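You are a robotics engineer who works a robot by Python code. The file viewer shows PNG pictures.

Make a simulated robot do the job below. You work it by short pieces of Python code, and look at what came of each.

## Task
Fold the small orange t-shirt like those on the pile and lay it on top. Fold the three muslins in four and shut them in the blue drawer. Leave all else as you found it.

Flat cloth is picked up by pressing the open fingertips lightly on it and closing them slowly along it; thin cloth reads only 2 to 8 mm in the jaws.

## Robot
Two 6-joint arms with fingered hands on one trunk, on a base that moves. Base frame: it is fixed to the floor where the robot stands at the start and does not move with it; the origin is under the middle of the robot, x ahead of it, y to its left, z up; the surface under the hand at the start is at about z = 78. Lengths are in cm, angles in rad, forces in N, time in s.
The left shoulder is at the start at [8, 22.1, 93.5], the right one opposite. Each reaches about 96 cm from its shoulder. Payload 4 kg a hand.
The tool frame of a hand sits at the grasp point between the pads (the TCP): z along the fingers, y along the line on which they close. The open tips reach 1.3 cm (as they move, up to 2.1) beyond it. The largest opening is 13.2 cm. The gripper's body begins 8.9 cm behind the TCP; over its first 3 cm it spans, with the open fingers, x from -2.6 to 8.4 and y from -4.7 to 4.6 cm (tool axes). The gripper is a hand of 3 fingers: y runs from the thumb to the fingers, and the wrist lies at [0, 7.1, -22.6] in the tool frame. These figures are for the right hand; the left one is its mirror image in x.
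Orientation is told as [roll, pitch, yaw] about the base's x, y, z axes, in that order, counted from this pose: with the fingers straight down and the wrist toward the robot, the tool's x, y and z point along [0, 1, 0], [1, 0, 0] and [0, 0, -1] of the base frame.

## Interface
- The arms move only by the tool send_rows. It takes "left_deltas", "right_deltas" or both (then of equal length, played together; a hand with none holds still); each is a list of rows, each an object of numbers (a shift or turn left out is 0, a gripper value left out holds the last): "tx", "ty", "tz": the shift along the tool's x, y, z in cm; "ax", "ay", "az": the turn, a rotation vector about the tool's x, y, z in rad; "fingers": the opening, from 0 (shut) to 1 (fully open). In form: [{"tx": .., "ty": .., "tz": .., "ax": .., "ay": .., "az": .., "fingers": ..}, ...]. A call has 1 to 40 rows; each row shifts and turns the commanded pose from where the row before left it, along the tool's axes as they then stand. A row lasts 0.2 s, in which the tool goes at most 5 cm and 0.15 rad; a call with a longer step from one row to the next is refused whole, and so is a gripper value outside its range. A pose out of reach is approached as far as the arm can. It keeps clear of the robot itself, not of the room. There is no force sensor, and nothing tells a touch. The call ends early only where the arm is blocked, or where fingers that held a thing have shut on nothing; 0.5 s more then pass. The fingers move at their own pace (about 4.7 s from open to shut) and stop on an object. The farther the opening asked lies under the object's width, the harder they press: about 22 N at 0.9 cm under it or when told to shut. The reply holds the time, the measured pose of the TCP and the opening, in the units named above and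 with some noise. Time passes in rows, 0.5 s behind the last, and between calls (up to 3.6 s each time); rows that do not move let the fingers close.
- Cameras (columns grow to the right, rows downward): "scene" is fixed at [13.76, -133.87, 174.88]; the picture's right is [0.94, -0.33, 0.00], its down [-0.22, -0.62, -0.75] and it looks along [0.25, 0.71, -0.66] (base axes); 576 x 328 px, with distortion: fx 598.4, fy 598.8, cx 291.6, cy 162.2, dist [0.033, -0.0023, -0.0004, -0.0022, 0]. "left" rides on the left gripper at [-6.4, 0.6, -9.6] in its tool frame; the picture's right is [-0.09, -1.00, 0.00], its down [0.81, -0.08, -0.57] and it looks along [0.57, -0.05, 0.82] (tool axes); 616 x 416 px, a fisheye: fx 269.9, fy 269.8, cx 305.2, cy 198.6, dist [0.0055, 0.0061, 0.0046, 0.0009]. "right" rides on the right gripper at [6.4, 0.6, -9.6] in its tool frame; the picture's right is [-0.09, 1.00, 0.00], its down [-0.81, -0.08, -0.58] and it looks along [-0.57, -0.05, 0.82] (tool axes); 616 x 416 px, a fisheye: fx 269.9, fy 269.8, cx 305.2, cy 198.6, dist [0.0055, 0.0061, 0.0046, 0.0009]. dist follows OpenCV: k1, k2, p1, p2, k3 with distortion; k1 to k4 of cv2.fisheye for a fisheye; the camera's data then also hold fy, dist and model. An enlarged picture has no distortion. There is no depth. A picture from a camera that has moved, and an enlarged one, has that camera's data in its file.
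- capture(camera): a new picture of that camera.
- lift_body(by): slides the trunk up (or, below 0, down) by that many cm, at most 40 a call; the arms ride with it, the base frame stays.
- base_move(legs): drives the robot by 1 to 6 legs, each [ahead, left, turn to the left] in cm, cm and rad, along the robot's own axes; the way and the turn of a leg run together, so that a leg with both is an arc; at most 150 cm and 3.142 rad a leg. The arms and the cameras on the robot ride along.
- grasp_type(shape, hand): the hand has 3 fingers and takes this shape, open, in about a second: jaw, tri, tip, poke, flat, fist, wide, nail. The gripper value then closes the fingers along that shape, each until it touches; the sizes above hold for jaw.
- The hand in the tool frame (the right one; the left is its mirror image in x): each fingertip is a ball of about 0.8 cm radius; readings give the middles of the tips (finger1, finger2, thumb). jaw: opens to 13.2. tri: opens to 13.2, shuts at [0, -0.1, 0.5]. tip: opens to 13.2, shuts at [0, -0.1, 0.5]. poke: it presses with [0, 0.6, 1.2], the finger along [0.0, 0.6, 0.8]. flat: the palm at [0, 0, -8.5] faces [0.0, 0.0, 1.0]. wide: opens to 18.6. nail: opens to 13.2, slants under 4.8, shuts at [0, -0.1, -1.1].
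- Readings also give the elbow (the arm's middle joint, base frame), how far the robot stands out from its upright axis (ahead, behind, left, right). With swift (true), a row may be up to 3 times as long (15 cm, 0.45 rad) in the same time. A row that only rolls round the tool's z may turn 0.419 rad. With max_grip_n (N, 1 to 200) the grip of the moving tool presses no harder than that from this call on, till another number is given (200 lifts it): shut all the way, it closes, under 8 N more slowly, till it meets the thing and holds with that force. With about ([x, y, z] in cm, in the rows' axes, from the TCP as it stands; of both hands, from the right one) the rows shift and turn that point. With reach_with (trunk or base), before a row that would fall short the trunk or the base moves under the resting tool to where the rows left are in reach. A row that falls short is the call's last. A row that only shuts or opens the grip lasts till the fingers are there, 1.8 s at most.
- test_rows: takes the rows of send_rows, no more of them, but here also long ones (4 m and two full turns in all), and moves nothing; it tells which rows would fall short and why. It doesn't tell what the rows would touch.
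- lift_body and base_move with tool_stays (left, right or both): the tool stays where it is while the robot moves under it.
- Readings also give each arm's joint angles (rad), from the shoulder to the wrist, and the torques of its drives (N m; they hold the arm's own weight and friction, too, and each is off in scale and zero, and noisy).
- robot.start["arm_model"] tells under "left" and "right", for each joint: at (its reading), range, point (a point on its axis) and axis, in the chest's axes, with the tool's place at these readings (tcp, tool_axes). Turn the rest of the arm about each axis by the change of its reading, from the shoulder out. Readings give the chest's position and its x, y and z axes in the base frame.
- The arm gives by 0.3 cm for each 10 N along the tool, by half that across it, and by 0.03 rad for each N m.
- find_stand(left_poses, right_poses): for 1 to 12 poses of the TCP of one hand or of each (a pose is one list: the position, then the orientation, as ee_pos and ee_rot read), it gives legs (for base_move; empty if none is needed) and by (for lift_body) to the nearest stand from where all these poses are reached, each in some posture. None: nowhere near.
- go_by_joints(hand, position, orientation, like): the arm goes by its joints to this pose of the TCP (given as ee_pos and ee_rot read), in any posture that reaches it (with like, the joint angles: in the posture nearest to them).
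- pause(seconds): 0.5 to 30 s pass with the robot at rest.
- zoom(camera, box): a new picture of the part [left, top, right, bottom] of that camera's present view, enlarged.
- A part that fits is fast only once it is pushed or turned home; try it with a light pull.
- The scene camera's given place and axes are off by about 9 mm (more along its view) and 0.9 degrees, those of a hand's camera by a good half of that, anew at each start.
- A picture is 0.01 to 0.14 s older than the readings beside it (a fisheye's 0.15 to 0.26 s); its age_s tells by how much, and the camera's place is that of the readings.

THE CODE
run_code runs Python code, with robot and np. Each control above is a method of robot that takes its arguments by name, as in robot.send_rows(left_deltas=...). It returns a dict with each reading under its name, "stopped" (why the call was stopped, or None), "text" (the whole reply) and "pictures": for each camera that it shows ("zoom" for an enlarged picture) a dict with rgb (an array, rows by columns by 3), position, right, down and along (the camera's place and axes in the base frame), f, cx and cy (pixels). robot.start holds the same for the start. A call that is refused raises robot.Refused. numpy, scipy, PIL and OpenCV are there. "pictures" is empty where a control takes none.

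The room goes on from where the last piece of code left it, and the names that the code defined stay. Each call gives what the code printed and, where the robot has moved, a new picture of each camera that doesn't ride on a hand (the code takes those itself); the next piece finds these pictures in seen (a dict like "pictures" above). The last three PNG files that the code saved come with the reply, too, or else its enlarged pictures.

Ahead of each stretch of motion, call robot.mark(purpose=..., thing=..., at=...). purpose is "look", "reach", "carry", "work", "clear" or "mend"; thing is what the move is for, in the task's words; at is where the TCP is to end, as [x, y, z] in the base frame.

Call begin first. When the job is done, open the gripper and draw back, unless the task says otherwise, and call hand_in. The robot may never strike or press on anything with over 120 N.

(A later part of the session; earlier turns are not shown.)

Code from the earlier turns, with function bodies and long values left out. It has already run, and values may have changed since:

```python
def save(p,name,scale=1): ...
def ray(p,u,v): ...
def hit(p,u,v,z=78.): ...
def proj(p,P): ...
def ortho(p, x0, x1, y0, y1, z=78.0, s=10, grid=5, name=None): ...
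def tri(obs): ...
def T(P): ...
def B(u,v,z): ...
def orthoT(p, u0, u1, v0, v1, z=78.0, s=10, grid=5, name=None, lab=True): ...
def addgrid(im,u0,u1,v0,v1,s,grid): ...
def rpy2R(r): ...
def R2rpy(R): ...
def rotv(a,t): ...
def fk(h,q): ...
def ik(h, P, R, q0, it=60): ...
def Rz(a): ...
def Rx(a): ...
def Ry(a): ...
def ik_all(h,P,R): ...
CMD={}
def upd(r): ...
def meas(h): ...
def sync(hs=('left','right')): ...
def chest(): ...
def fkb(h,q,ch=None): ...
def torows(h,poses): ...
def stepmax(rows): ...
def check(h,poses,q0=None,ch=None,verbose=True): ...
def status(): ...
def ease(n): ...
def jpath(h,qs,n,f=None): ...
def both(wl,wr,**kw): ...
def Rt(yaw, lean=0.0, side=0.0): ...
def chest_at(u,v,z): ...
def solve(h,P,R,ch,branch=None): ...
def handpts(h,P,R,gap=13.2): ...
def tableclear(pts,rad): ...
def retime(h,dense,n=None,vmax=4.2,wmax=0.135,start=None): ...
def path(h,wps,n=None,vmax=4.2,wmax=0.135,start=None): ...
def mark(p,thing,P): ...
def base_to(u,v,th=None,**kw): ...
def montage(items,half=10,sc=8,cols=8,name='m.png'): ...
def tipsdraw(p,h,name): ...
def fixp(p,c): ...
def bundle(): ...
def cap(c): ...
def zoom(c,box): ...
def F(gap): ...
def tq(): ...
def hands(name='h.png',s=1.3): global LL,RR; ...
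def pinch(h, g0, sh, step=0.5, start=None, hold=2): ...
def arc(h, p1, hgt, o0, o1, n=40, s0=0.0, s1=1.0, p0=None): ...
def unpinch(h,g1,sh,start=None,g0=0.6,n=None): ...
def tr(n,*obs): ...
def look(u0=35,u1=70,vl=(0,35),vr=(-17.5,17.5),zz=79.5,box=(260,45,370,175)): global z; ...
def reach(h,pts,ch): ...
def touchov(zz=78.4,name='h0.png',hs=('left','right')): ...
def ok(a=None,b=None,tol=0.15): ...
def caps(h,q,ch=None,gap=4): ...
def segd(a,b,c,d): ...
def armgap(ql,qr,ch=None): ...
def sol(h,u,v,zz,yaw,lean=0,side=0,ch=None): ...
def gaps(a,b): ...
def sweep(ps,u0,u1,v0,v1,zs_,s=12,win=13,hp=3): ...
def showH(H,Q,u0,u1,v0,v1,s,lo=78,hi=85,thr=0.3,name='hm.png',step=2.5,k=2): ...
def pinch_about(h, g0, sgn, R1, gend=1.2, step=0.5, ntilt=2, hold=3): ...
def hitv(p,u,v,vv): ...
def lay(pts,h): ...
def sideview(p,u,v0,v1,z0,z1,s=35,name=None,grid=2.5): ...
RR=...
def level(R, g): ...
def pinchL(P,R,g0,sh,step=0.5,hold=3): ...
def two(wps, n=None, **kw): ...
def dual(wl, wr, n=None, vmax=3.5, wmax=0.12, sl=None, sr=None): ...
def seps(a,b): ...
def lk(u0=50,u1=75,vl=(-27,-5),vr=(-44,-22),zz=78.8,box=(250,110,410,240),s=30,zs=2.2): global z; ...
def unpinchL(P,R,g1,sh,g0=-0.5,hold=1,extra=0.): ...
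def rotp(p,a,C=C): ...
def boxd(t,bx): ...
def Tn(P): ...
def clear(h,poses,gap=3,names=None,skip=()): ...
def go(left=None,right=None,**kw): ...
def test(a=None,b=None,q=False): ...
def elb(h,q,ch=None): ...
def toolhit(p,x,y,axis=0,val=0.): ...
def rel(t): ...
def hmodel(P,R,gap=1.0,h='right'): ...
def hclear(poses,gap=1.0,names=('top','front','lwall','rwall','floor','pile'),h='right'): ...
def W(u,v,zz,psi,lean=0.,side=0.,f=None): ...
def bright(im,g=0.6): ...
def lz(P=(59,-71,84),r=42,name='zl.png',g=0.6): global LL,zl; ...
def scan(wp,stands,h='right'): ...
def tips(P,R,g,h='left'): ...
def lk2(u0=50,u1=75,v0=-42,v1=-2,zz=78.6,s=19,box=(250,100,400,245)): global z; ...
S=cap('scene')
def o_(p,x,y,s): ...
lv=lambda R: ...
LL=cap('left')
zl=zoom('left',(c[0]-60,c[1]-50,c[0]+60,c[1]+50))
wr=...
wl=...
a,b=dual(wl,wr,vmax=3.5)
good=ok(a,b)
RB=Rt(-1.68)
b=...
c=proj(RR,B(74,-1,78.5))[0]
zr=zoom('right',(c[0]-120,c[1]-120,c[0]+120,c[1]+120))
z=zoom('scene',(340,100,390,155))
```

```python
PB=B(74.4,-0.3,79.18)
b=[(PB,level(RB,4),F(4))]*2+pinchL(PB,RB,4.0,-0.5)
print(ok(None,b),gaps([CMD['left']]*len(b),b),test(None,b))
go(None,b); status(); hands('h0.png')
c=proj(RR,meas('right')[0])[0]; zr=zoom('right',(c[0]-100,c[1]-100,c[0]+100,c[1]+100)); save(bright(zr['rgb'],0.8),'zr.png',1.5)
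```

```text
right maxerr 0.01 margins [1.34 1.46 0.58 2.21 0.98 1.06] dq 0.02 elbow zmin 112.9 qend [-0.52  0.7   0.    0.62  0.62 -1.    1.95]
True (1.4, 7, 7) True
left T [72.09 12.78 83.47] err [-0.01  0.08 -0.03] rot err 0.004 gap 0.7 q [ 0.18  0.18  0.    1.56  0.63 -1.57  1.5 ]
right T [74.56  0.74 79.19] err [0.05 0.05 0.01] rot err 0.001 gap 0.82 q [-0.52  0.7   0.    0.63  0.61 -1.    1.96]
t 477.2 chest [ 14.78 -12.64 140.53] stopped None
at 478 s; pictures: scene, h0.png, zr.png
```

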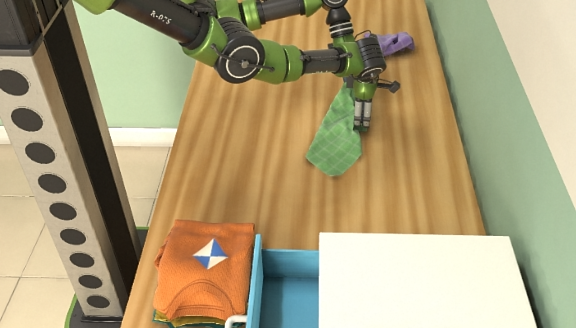

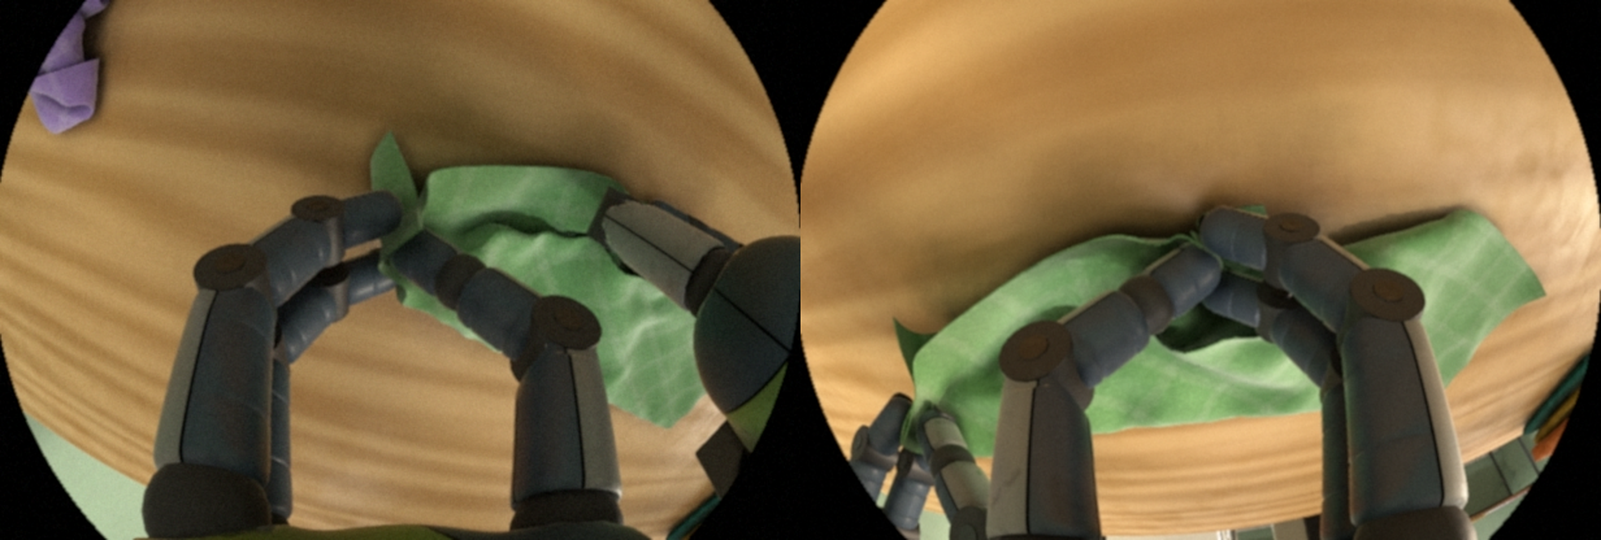

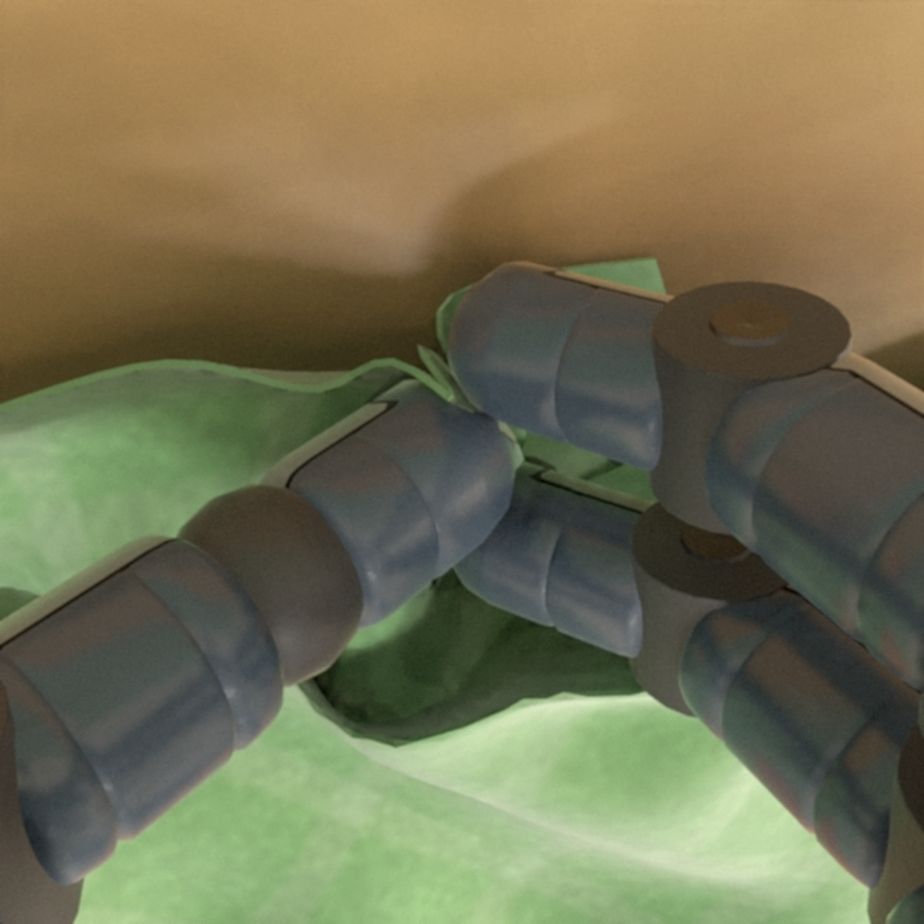

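```python
def two2(wps):
    wl,wr=two(wps); return [(p,lv(R),0.) for p,R in wl],[(p,lv(R),0.) for p,R in wr]
wl,wr=two2([(73.5,6.0,87,13.8,0.25,1.62),(73.5,0,100,14.2,0.6,1.5),(74,-8,111,14.4,0.9,1.35)])
a,b=dual(wl,wr,vmax=3.0); good=ok(a,b); print(len(a),good,gaps(a,b),test(a,b),seps(a,b))
if good and test(a,b):
    mark('work','green muslin',wr[-1][0]); go(a,b); status(); hands('h0.png')
    z=zoom('scene',(290,20,430,160)); save(bright(z['rgb'],0.8),'z0.png',2.2)
```

```text
left maxerr 0.01 margins [1.67 1.26 0.3  2.17 0.35 1.51] dq 0.10 elbow zmin 103.6 qend [-0.13  0.13  0.    2.26  0.53 -1.59  1.42]
right maxerr 0.01 margins [1.31 1.33 0.37 2.27 0.51 0.97] dq 0.22 elbow zmin 104.4 qend [-0.38  0.18  0.    2.19  0.35 -1.5   1.57]
15 True (0.8, 7, 7) True [12.9, 13.0, 13.4, 13.9, 14.2, 14.3, 14.3, 14.2, 14.2, 14.3, 14.3, 14.3, 14.4, 14.4, 14.4]
left T [ 73.98  -0.75 110.98] err [-0.02  0.05 -0.02] rot err 0.003 gap 0.7 q [-0.13  0.12  0.    2.27  0.54 -1.59  1.42]
right T [ 74.   -15.2  110.98] err [ 0.    0.   -0.02] rot err 0.005 gap 0.42 q [-0.39  0.18  0.    2.2   0.34 -1.5   1.58]
t 485.1 chest [ 14.74 -12.72 140.53] stopped None
at 486 s; pictures: scene, h0.png, z0.png
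```

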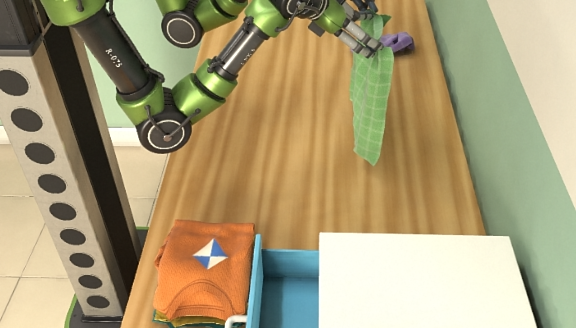

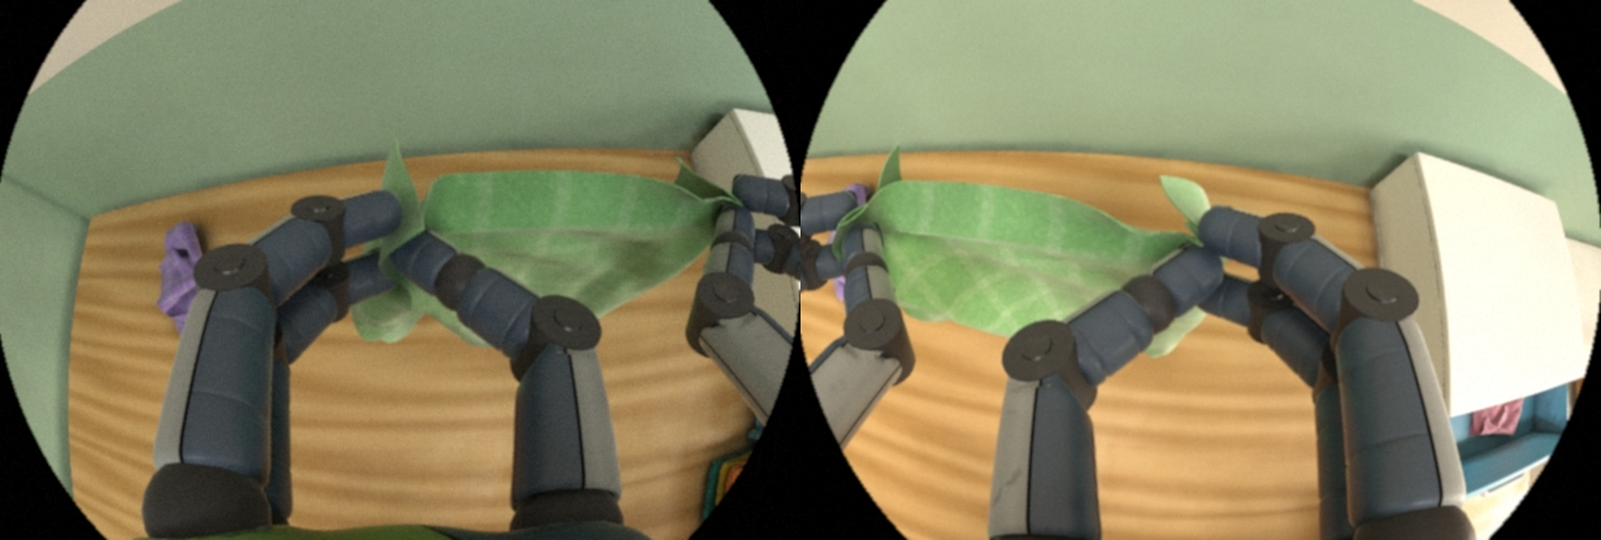

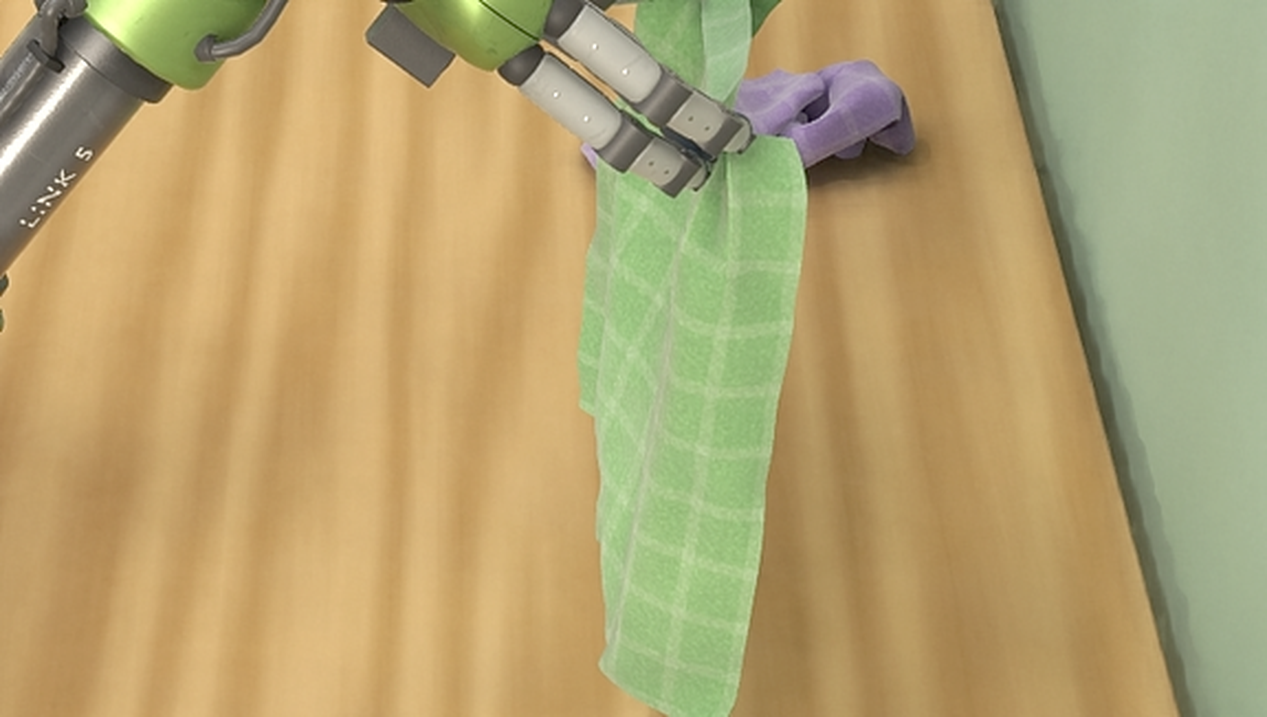

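```python
def two3(wps):
    # (u,v,z,sep,lean,yaw,splay): splay turns each hand outward about the vertical
    wl=[(B(w[0],w[1]+w[3]/2,w[2]),lv(Rz(w[6])@Rt(w[5],w[4])),0.) for w in wps]
    wr=[(B(w[0],w[1]-w[3]/2,w[2]),lv(Rz(-w[6])@Rt(-w[5],w[4])),0.) for w in wps]
    return wl,wr
for sp in (0,0.15,0.25,0.35):
    wl,wr=two3([(75,-8,108.5,14.4,1.05,1.15,sp)])
    a,b=dual(wl,wr,vmax=3.0); print(sp,len(a),ok(a,b),gaps(a[-1:],b[-1:]),test(a,b))
z=zoom('scene',(320,100,410,175)); save(bright(z['rgb'],0.8),'z0.png',1.8)
zl=zoom('left',(250,120,560,300)); zr=zoom('right',(50,120,360,300)); save(bright(np.hstack([zl['rgb'],zr['rgb']]),0.8),'h0.png',1.3)
```

```text
left maxerr 0.00 margins [1.72 1.19 0.31 2.35 0.45 1.66] dq 0.13 elbow zmin 103.2 qend [-0.14  0.04  0.    2.22  0.48 -1.46  1.12]
right maxerr 0.00 margins [1.47 1.25 0.39 2.53 0.54 1.51] dq 0.12 elbow zmin 103.6 qend [-0.4   0.1   0.    2.14  0.29 -1.37  1.3 ]
0 3 True (2.6, 7, 7) True
left maxerr 0.00 margins [1.64 1.19 0.31 2.39 0.47 1.62] dq 0.10 elbow zmin 103.2 qend [-0.23  0.04  0.    2.22  0.31 -1.39  1.29]
right maxerr 0.00 margins [1.39 1.27 0.39 2.58 0.55 1.46] dq 0.10 elbow zmin 103.8 qend [-0.47  0.12  0.    2.12  0.11 -1.33  1.48]
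0.15 3 True (1.5, 3, 3) True
left maxerr 0.00 margins [1.58 1.2  0.31 2.43 0.48 1.59] dq 0.15 elbow zmin 103.3 qend [-0.29  0.05  0.    2.21  0.18 -1.36  1.41]
right maxerr 0.00 margins [1.35 1.29 0.39 2.61 0.56 1.4 ] dq 0.16 elbow zmin 103.9 qend [-0.52  0.14  0.    2.1  -0.01 -1.32  1.6 ]
0.25 3 True (-0.6, 3, 3) True
left maxerr 0.00 margins [1.53 1.22 0.31 2.41 0.46 1.47] dq 0.16 elbow zmin 103.4 qend [-0.34  0.06  0.    2.19  0.06 -1.34  1.53]
right maxerr 0.00 margins [1.3  1.31 0.39 2.59 0.54 1.29] dq 0.16 elbow zmin 104.2 qend [-0.56  0.16  0.    2.06 -0.12 -1.32  1.71]
0.35 4 True (-2.5, 3, 3) True
at 490 s; pictures: scene, z0.png, h0.png
```

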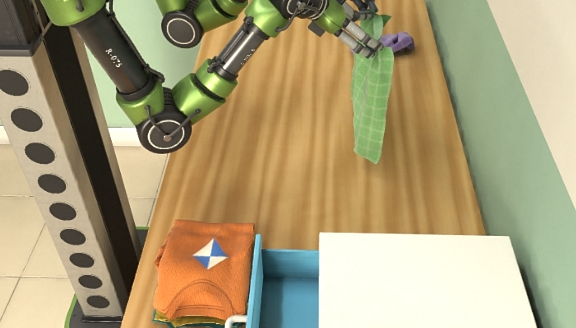

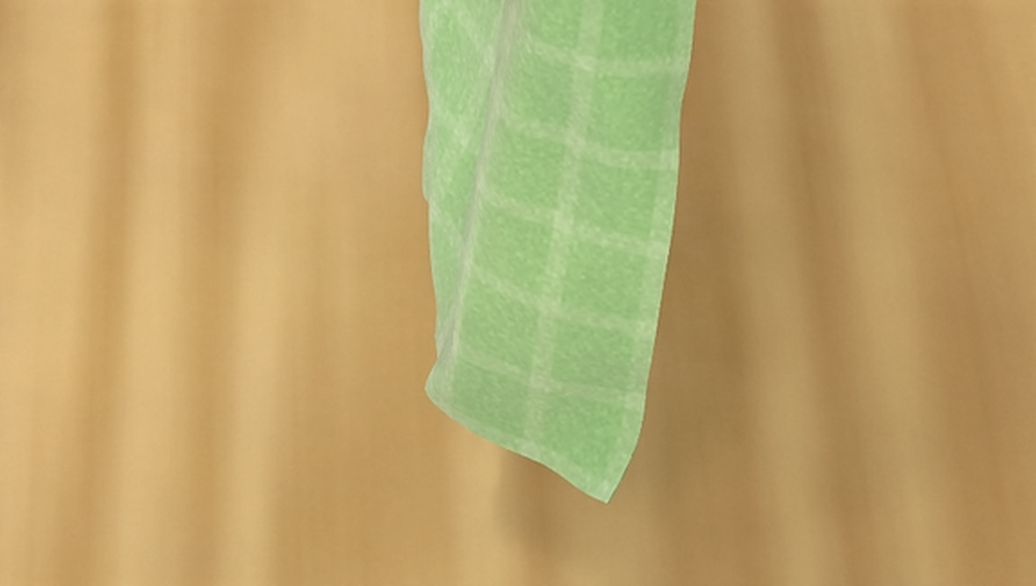

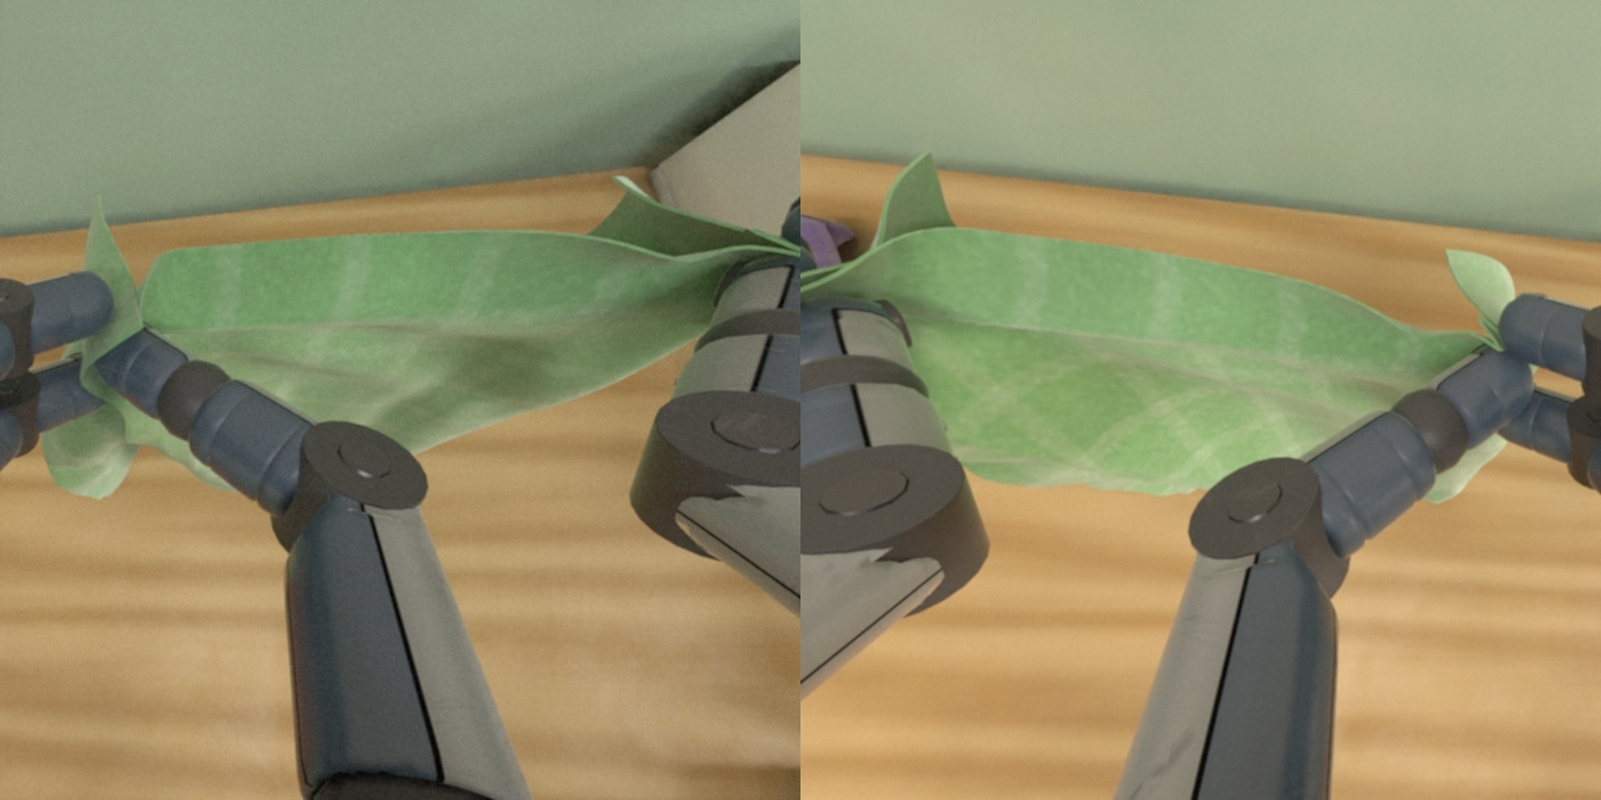

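```python
wl,wr=two3([(75,-8,108.8,14.4,1.05,1.15,0.1)])
a,b=dual(wl,wr,vmax=3.0); print(ok(a,b),gaps(a,b)); go(a,b); robot.pause(seconds=0.5); status()
hands('h0.png')
z=zoom('scene',(300,30,430,180)); save(bright(z['rgb'],0.8),'z0.png',2.2)
z2=zoom('scene',(320,110,410,185)); save(bright(z2['rgb'],0.8),'z1.png',1.8)
```

```text
left maxerr 0.00 margins [1.67 1.19 0.31 2.38 0.46 1.64] dq 0.08 elbow zmin 103.2 qend [-0.2   0.04  0.    2.22  0.37 -1.42  1.24]
right maxerr 0.00 margins [1.42 1.27 0.39 2.56 0.55 1.48] dq 0.08 elbow zmin 103.8 qend [-0.45  0.11  0.    2.13  0.17 -1.35  1.42]
True (1.9, 7, 7)
left T [ 74.96  -0.81 108.78] err [-0.04 -0.01 -0.02] rot err 0.004 gap 0.7 q [-0.2   0.04  0.    2.23  0.36 -1.42  1.24]
right T [ 74.97 -15.22 108.78] err [-0.03 -0.02 -0.02] rot err 0.005 gap 0.41 q [-0.46  0.12  0.    2.14  0.17 -1.36  1.42]
t 494.7 chest [ 14.71 -12.73 140.53] stopped None
at 496 s; pictures: scene, h0.png, z0.png, z1.png
```

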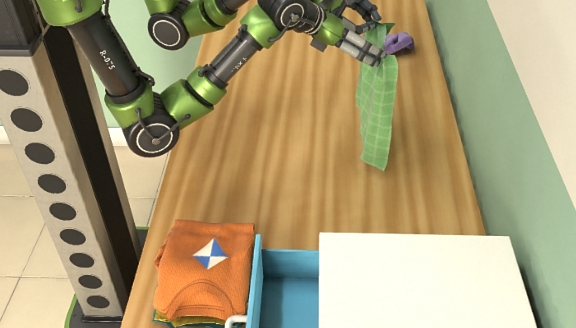

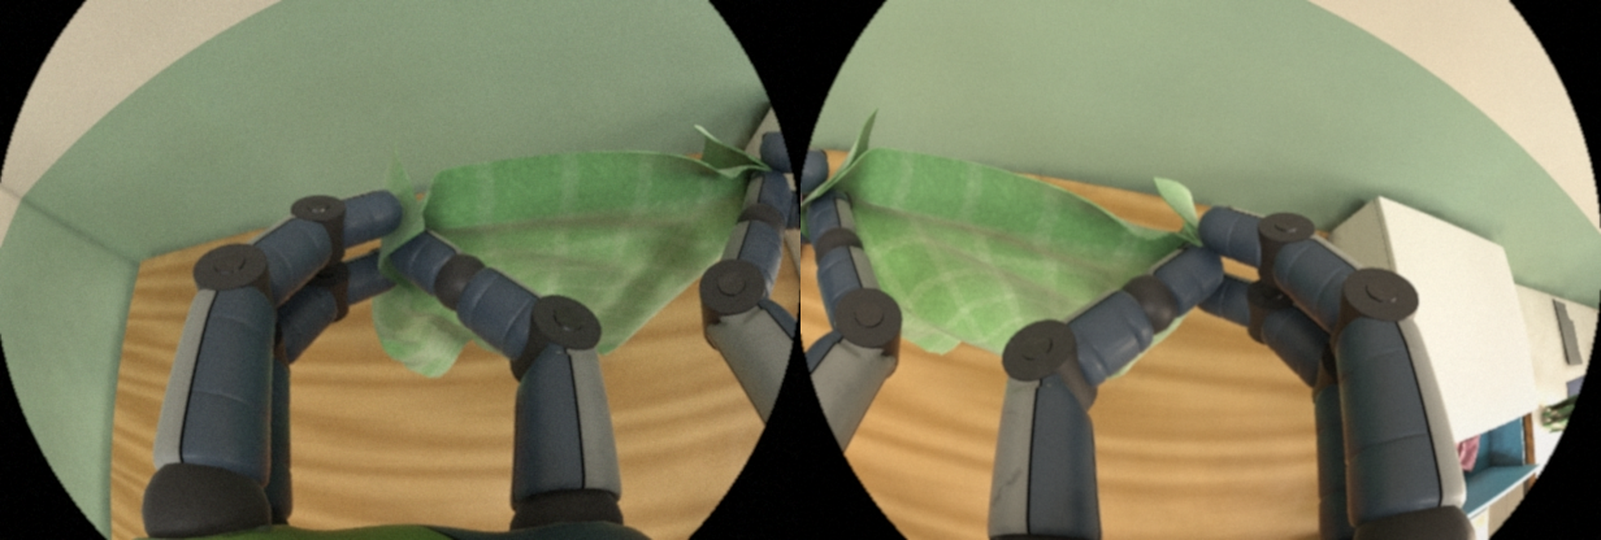

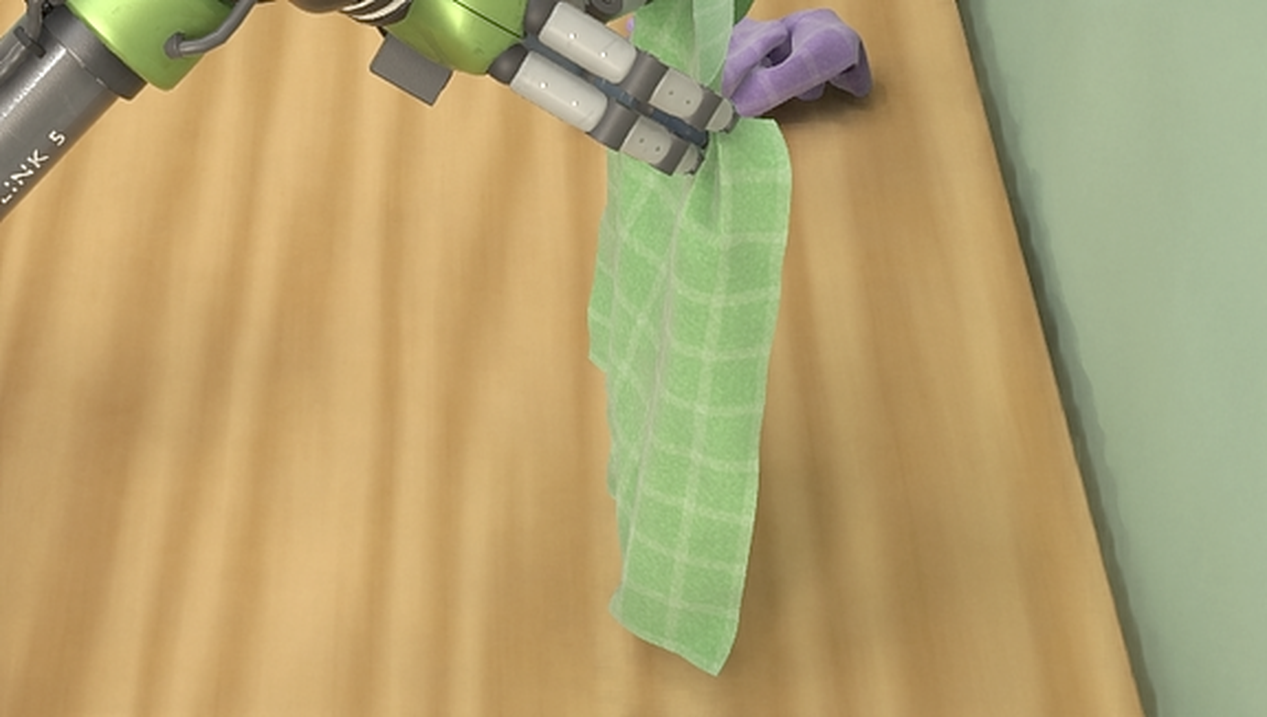

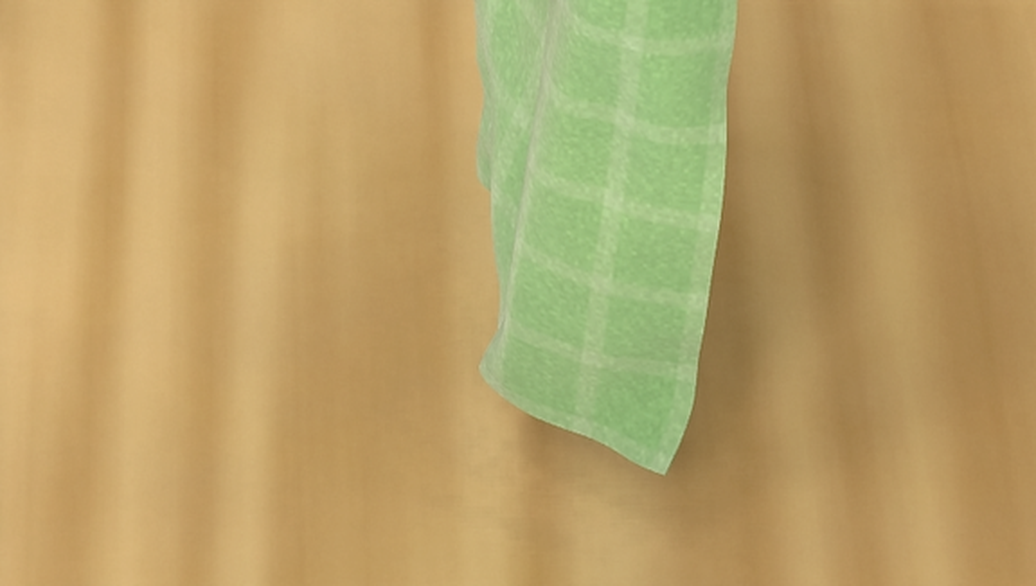

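```python
for vv in (-21,-19,-17): print(hitv(z2,665/1.8,474/1.8,vv),hitv(z2,482/1.8,372/1.8,vv+3))
wl,wr=two3([(73,-8,105.2,14.4,1.05,1.15,0.1),(69,-8,102,14.4,1.05,1.15,0.1),(64,-8,97.6,14.4,1.05,1.15,0.08),(60,-8,93.5,14.4,1.0,1.15,0.05),(57.5,-8,91,14.4,0.95,1.15,0.0)])
a,b=dual(wl,wr,vmax=2.6); good=ok(a,b); print(len(a),good,gaps(a,b),test(a,b))
```

```text
[ 78.02 -21.    82.44] [ 72.8  -18.    83.67]
[ 78.35 -19.    80.57] [ 73.02 -16.    81.89]
[ 78.69 -17.    78.71] [ 73.24 -14.    80.1 ]
left maxerr 0.01 margins [1.58 0.61 0.3  2.37 0.61 1.77] dq 0.07 elbow zmin 102.8 qend [-0.27 -0.54  0.    2.22  0.49 -0.98  1.  ]
right maxerr 0.01 margins [1.19 0.74 0.39 2.69 0.67 1.47] dq 0.06 elbow zmin 102.9 qend [-0.68 -0.41  0.    2.14  0.14 -0.89  1.5 ]
12 True (2.0, 7, 7) True
at 500 s; pictures: scene
```

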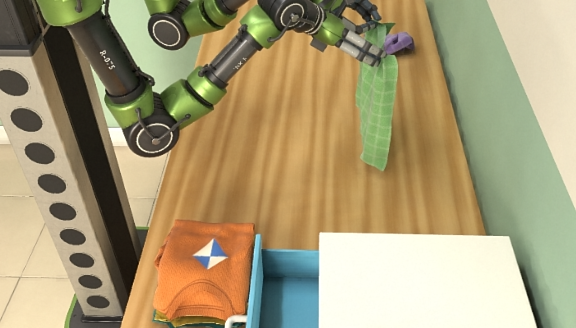

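```python
wl,wr=two3([(74.5,-8,106.3,14.4,1.05,1.15,0.1),(72.8,-8,103.4,14.4,1.05,1.15,0.1),(68.8,-8,100.5,14.4,1.05,1.15,0.1),(63.8,-8,96.5,14.4,1.05,1.15,0.08),(59.3,-8,92.7,14.4,1.02,1.15,0.05),(56.5,-8,90.2,14.4,1.0,1.15,0.0)])
a,b=dual(wl,wr,vmax=2.6); good=ok(a,b); print(len(a),good,gaps(a,b),test(a,b))
if good and test(a,b):
    mark('work','green muslin',wr[-1][0]); go(a,b); status()
    lk2(55,85,-27,11,78.5,19,(290,85,420,190))
```

```text
left maxerr 0.01 margins [1.56 0.57 0.33 2.36 0.61 1.77] dq 0.07 elbow zmin 102.9 qend [-0.3  -0.59  0.    2.19  0.5  -0.86  0.96]
right maxerr 0.01 margins [1.14 0.7  0.42 2.69 0.68 1.44] dq 0.06 elbow zmin 102.9 qend [-0.73 -0.45  0.    2.12  0.07 -0.79  1.54]
13 True (2.0, 7, 7) True
left T [56.47 -0.73 90.18] err [-0.03  0.07 -0.02] rot err 0.005 gap 0.7 q [-0.29 -0.59  0.    2.19  0.5  -0.86  0.96]
right T [ 56.5  -15.13  90.25] err [0.   0.07 0.05] rot err 0.005 gap 0.41 q [-0.73 -0.45  0.    2.12  0.07 -0.79  1.54]
t 507.5 chest [ 14.5  -12.76 140.53] stopped None
at 508 s; pictures: scene, h0.png, z0.png, o1.png
```

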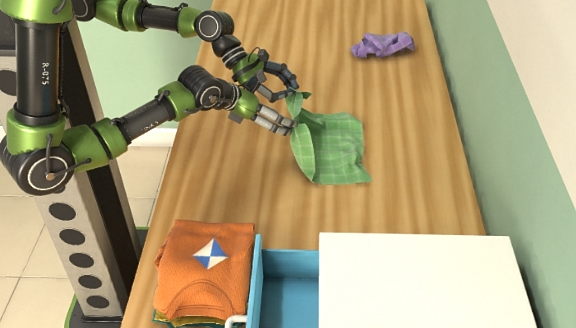

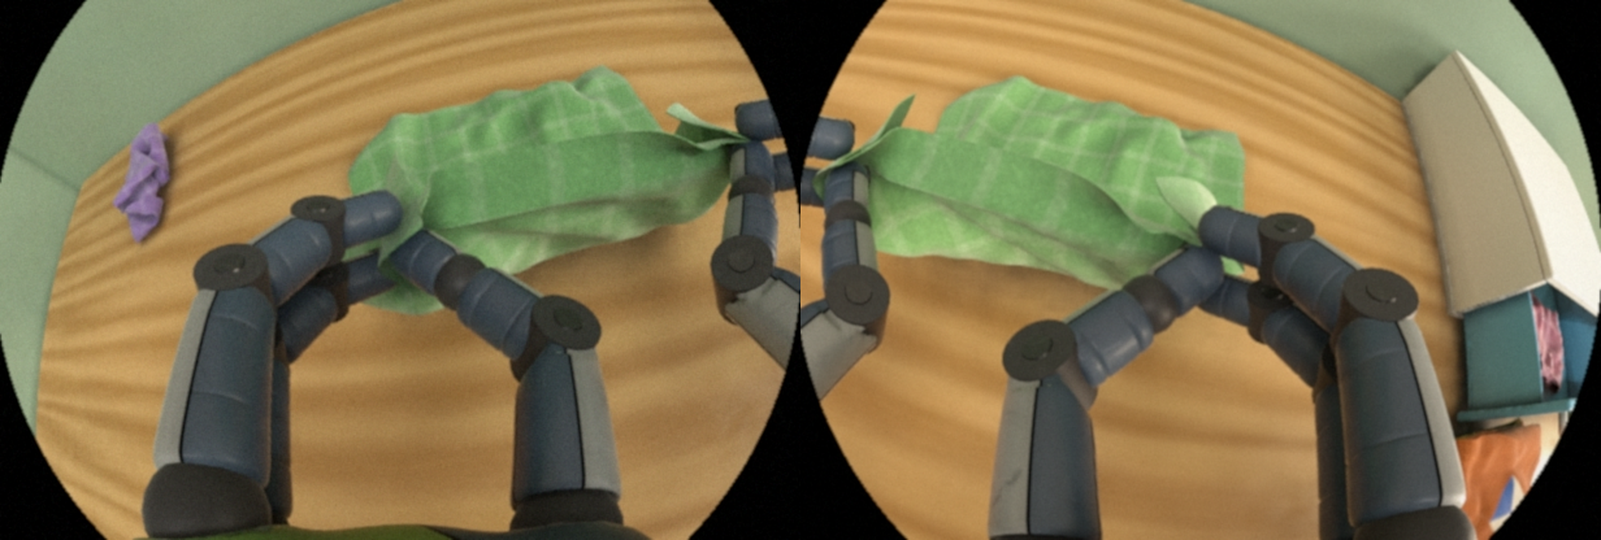

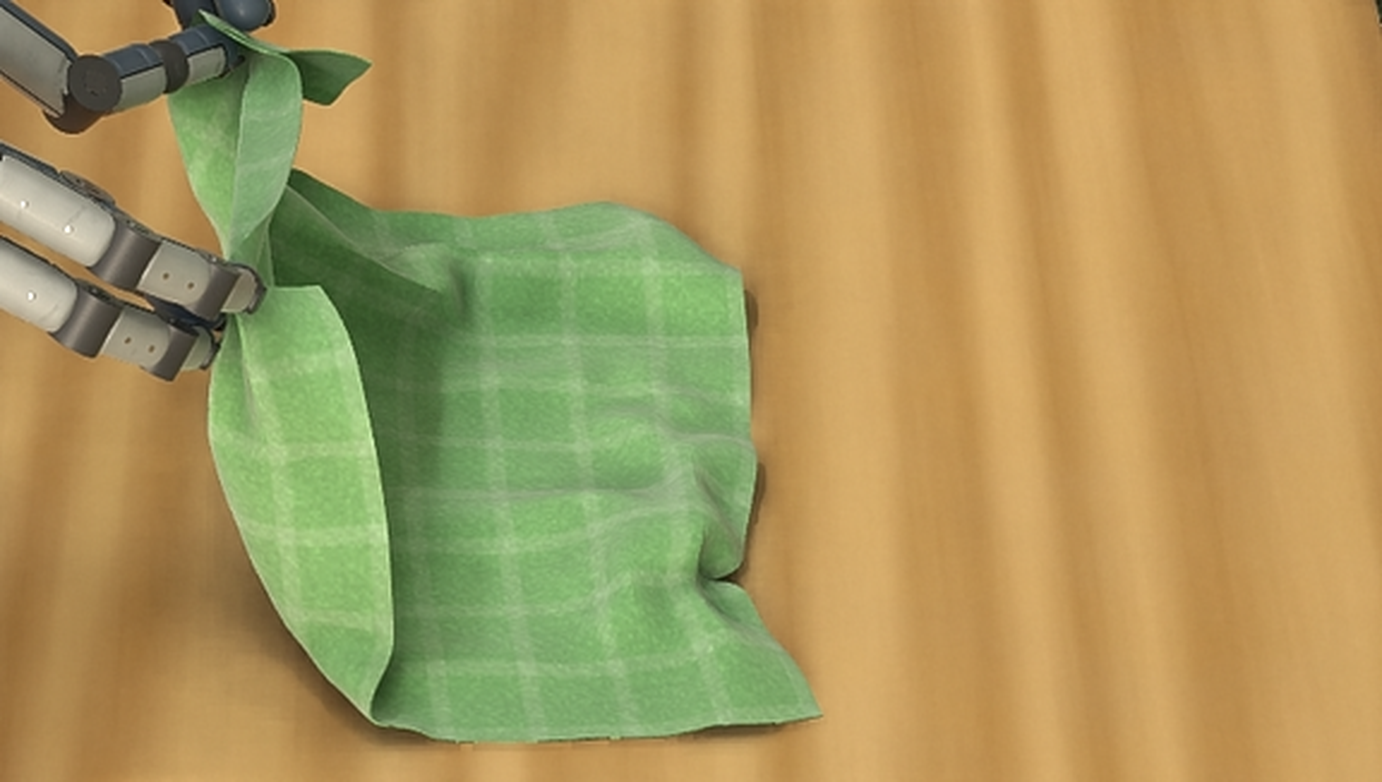

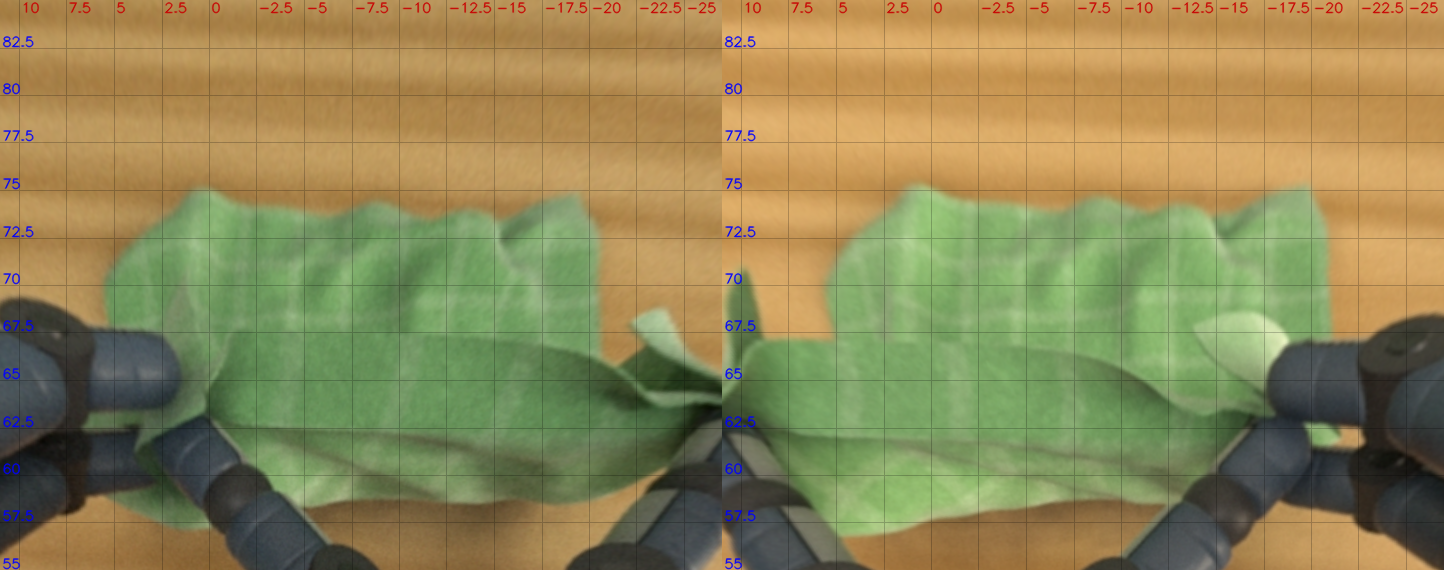

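```python
c=proj(S,B(70,2,79))[0]; z=zoom('scene',(c[0]-25,c[1]-15,c[0]+25,c[1]+15)); save(bright(z['rgb'],0.8),'z0.png',2)
c=proj(RR,B(71,2,79))[0]; zr=zoom('right',(c[0]-40,c[1]-40,c[0]+40,c[1]+40)); c=proj(LL,B(71,2,79))[0]; zl=zoom('left',(c[0]-45,c[1]-45,c[0]+45,c[1]+45))
save(bright(np.hstack([zl['rgb'],zr['rgb']]),0.8),'h0.png',1.3)
```

```text
at 512 s; pictures: z0.png, h0.png
```

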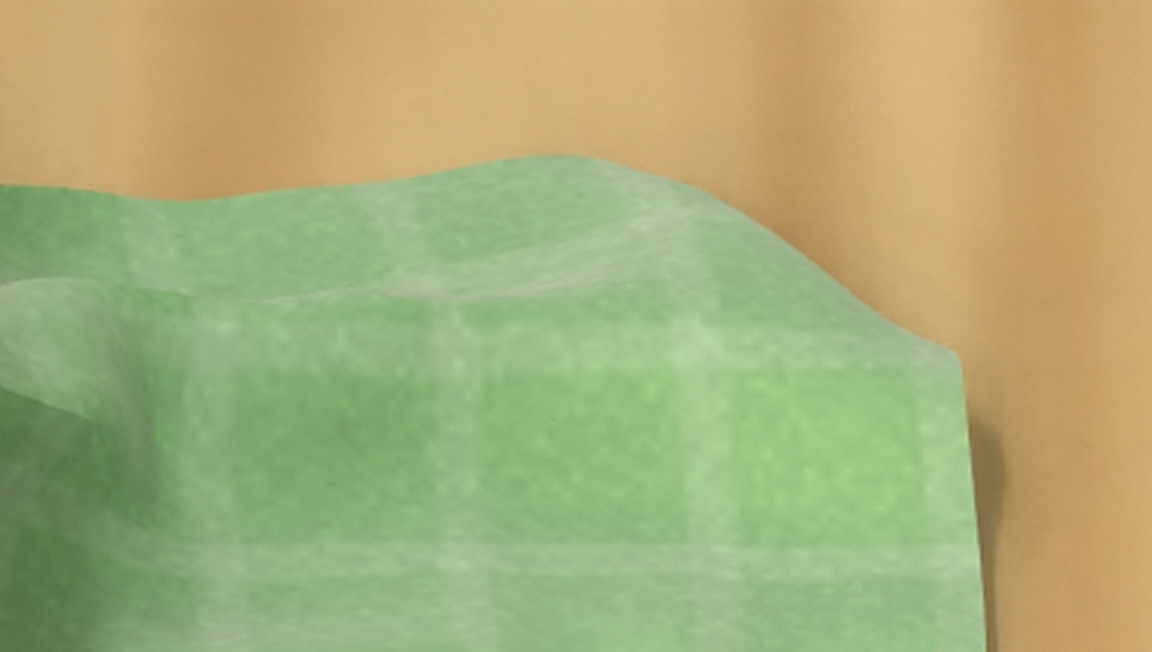

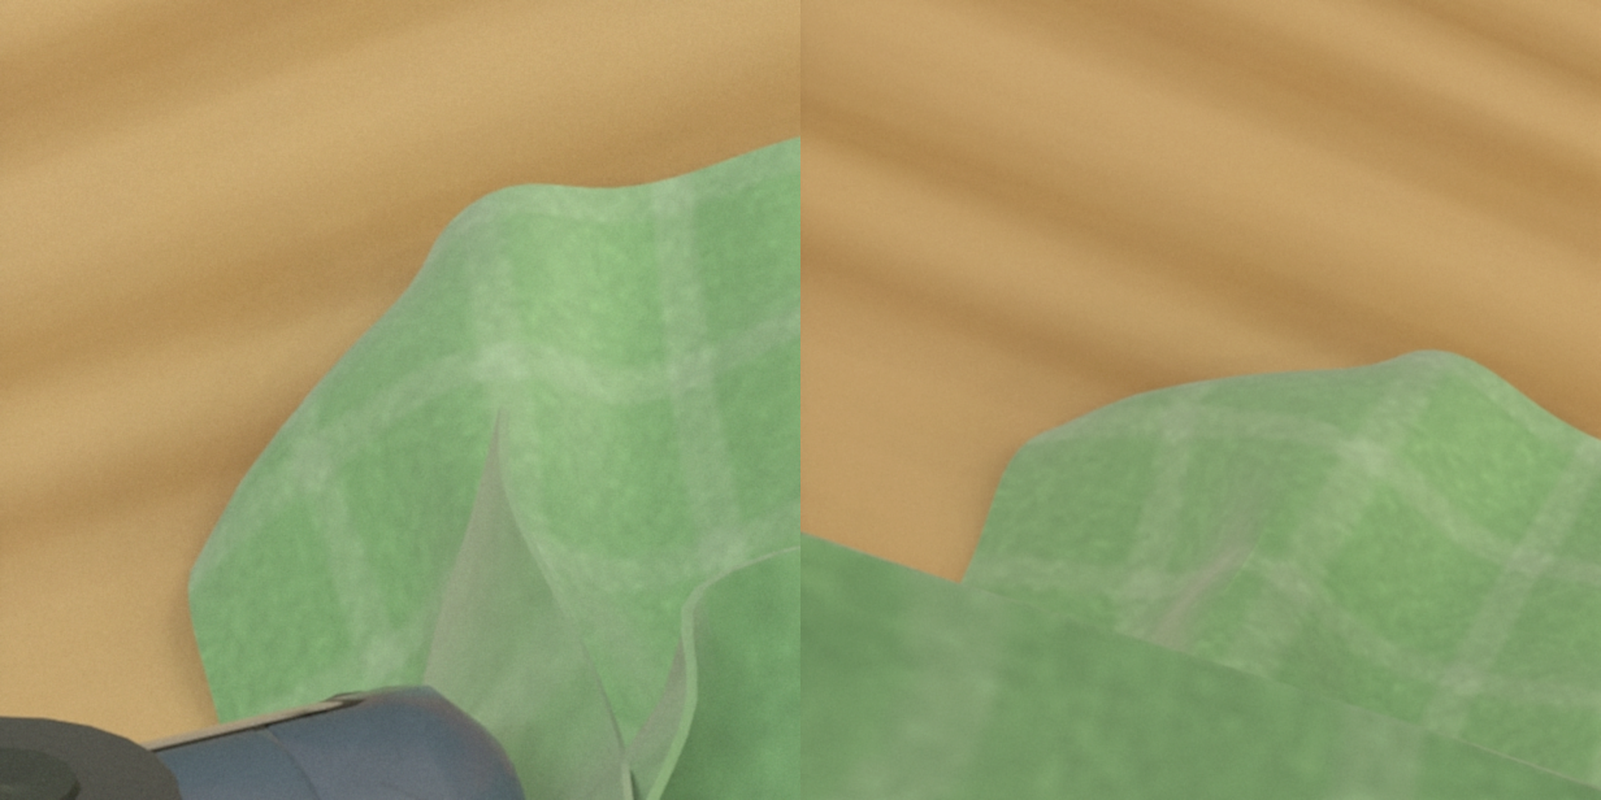

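```python
def pair(u,v,zl,zr,lean,yaw,spl,spr,sep=14.4,du=0.):
    dv=np.sqrt(sep**2-(zl-zr)**2-du**2)
    return (B(u+du/2,v+dv/2,zl),lv(Rz(spl)@Rt(yaw,lean)),0.),(B(u-du/2,v-dv/2,zr),lv(Rz(-spr)@Rt(-yaw,lean)),0.)
def pairs(l,**kw):
    x=[pair(*w) for w in l]; return dual([p[0] for p in x],[p[1] for p in x],**kw)
a,b=pairs([(62,-7.5,96,95.5,1.02,1.15,0.08,0.03),(69,-6.5,103,101,1.05,1.15,0.2,0.03),(73,-5.5,109.3,104.5,1.05,1.15,0.3,0.0)],vmax=3.0)
good=ok(a,b); print(len(a),good,gaps(a,b),test(a,b))
if good and test(a,b) and gaps(a,b)[0]>0.7:
    mark('mend','green muslin',a[-1][0]); go(a,b); status(); hands('h0.png')
    z=zoom('scene',(300,30,430,190)); save(bright(z['rgb'],0.8),'z0.png',2.2)
```

```text
left maxerr 0.01 margins [1.58 0.58 0.29 2.37 0.62 1.56] dq 0.08 elbow zmin 102.9 qend [-0.27  0.01  0.    2.28  0.16 -1.39  1.44]
right maxerr 0.01 margins [1.16 0.71 0.41 2.63 0.77 1.47] dq 0.06 elbow zmin 102.9 qend [-0.49  0.04  0.    2.08  0.23 -1.24  1.35]
11 True (1.8, 3, 3) True
left T [ 73.04   1.34 109.25] err [ 0.04  0.05 -0.05] rot err 0.006 gap 0.68 q [-0.26  0.    0.    2.29  0.17 -1.4   1.44]
right T [ 73.04 -12.28 104.53] err [0.04 0.01 0.03] rot err 0.004 gap 0.39 q [-0.5   0.04  0.    2.09  0.22 -1.24  1.35]
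t 519.4 chest [ 14.7  -12.74 140.53] stopped None
at 520 s; pictures: scene, h0.png, z0.png
```

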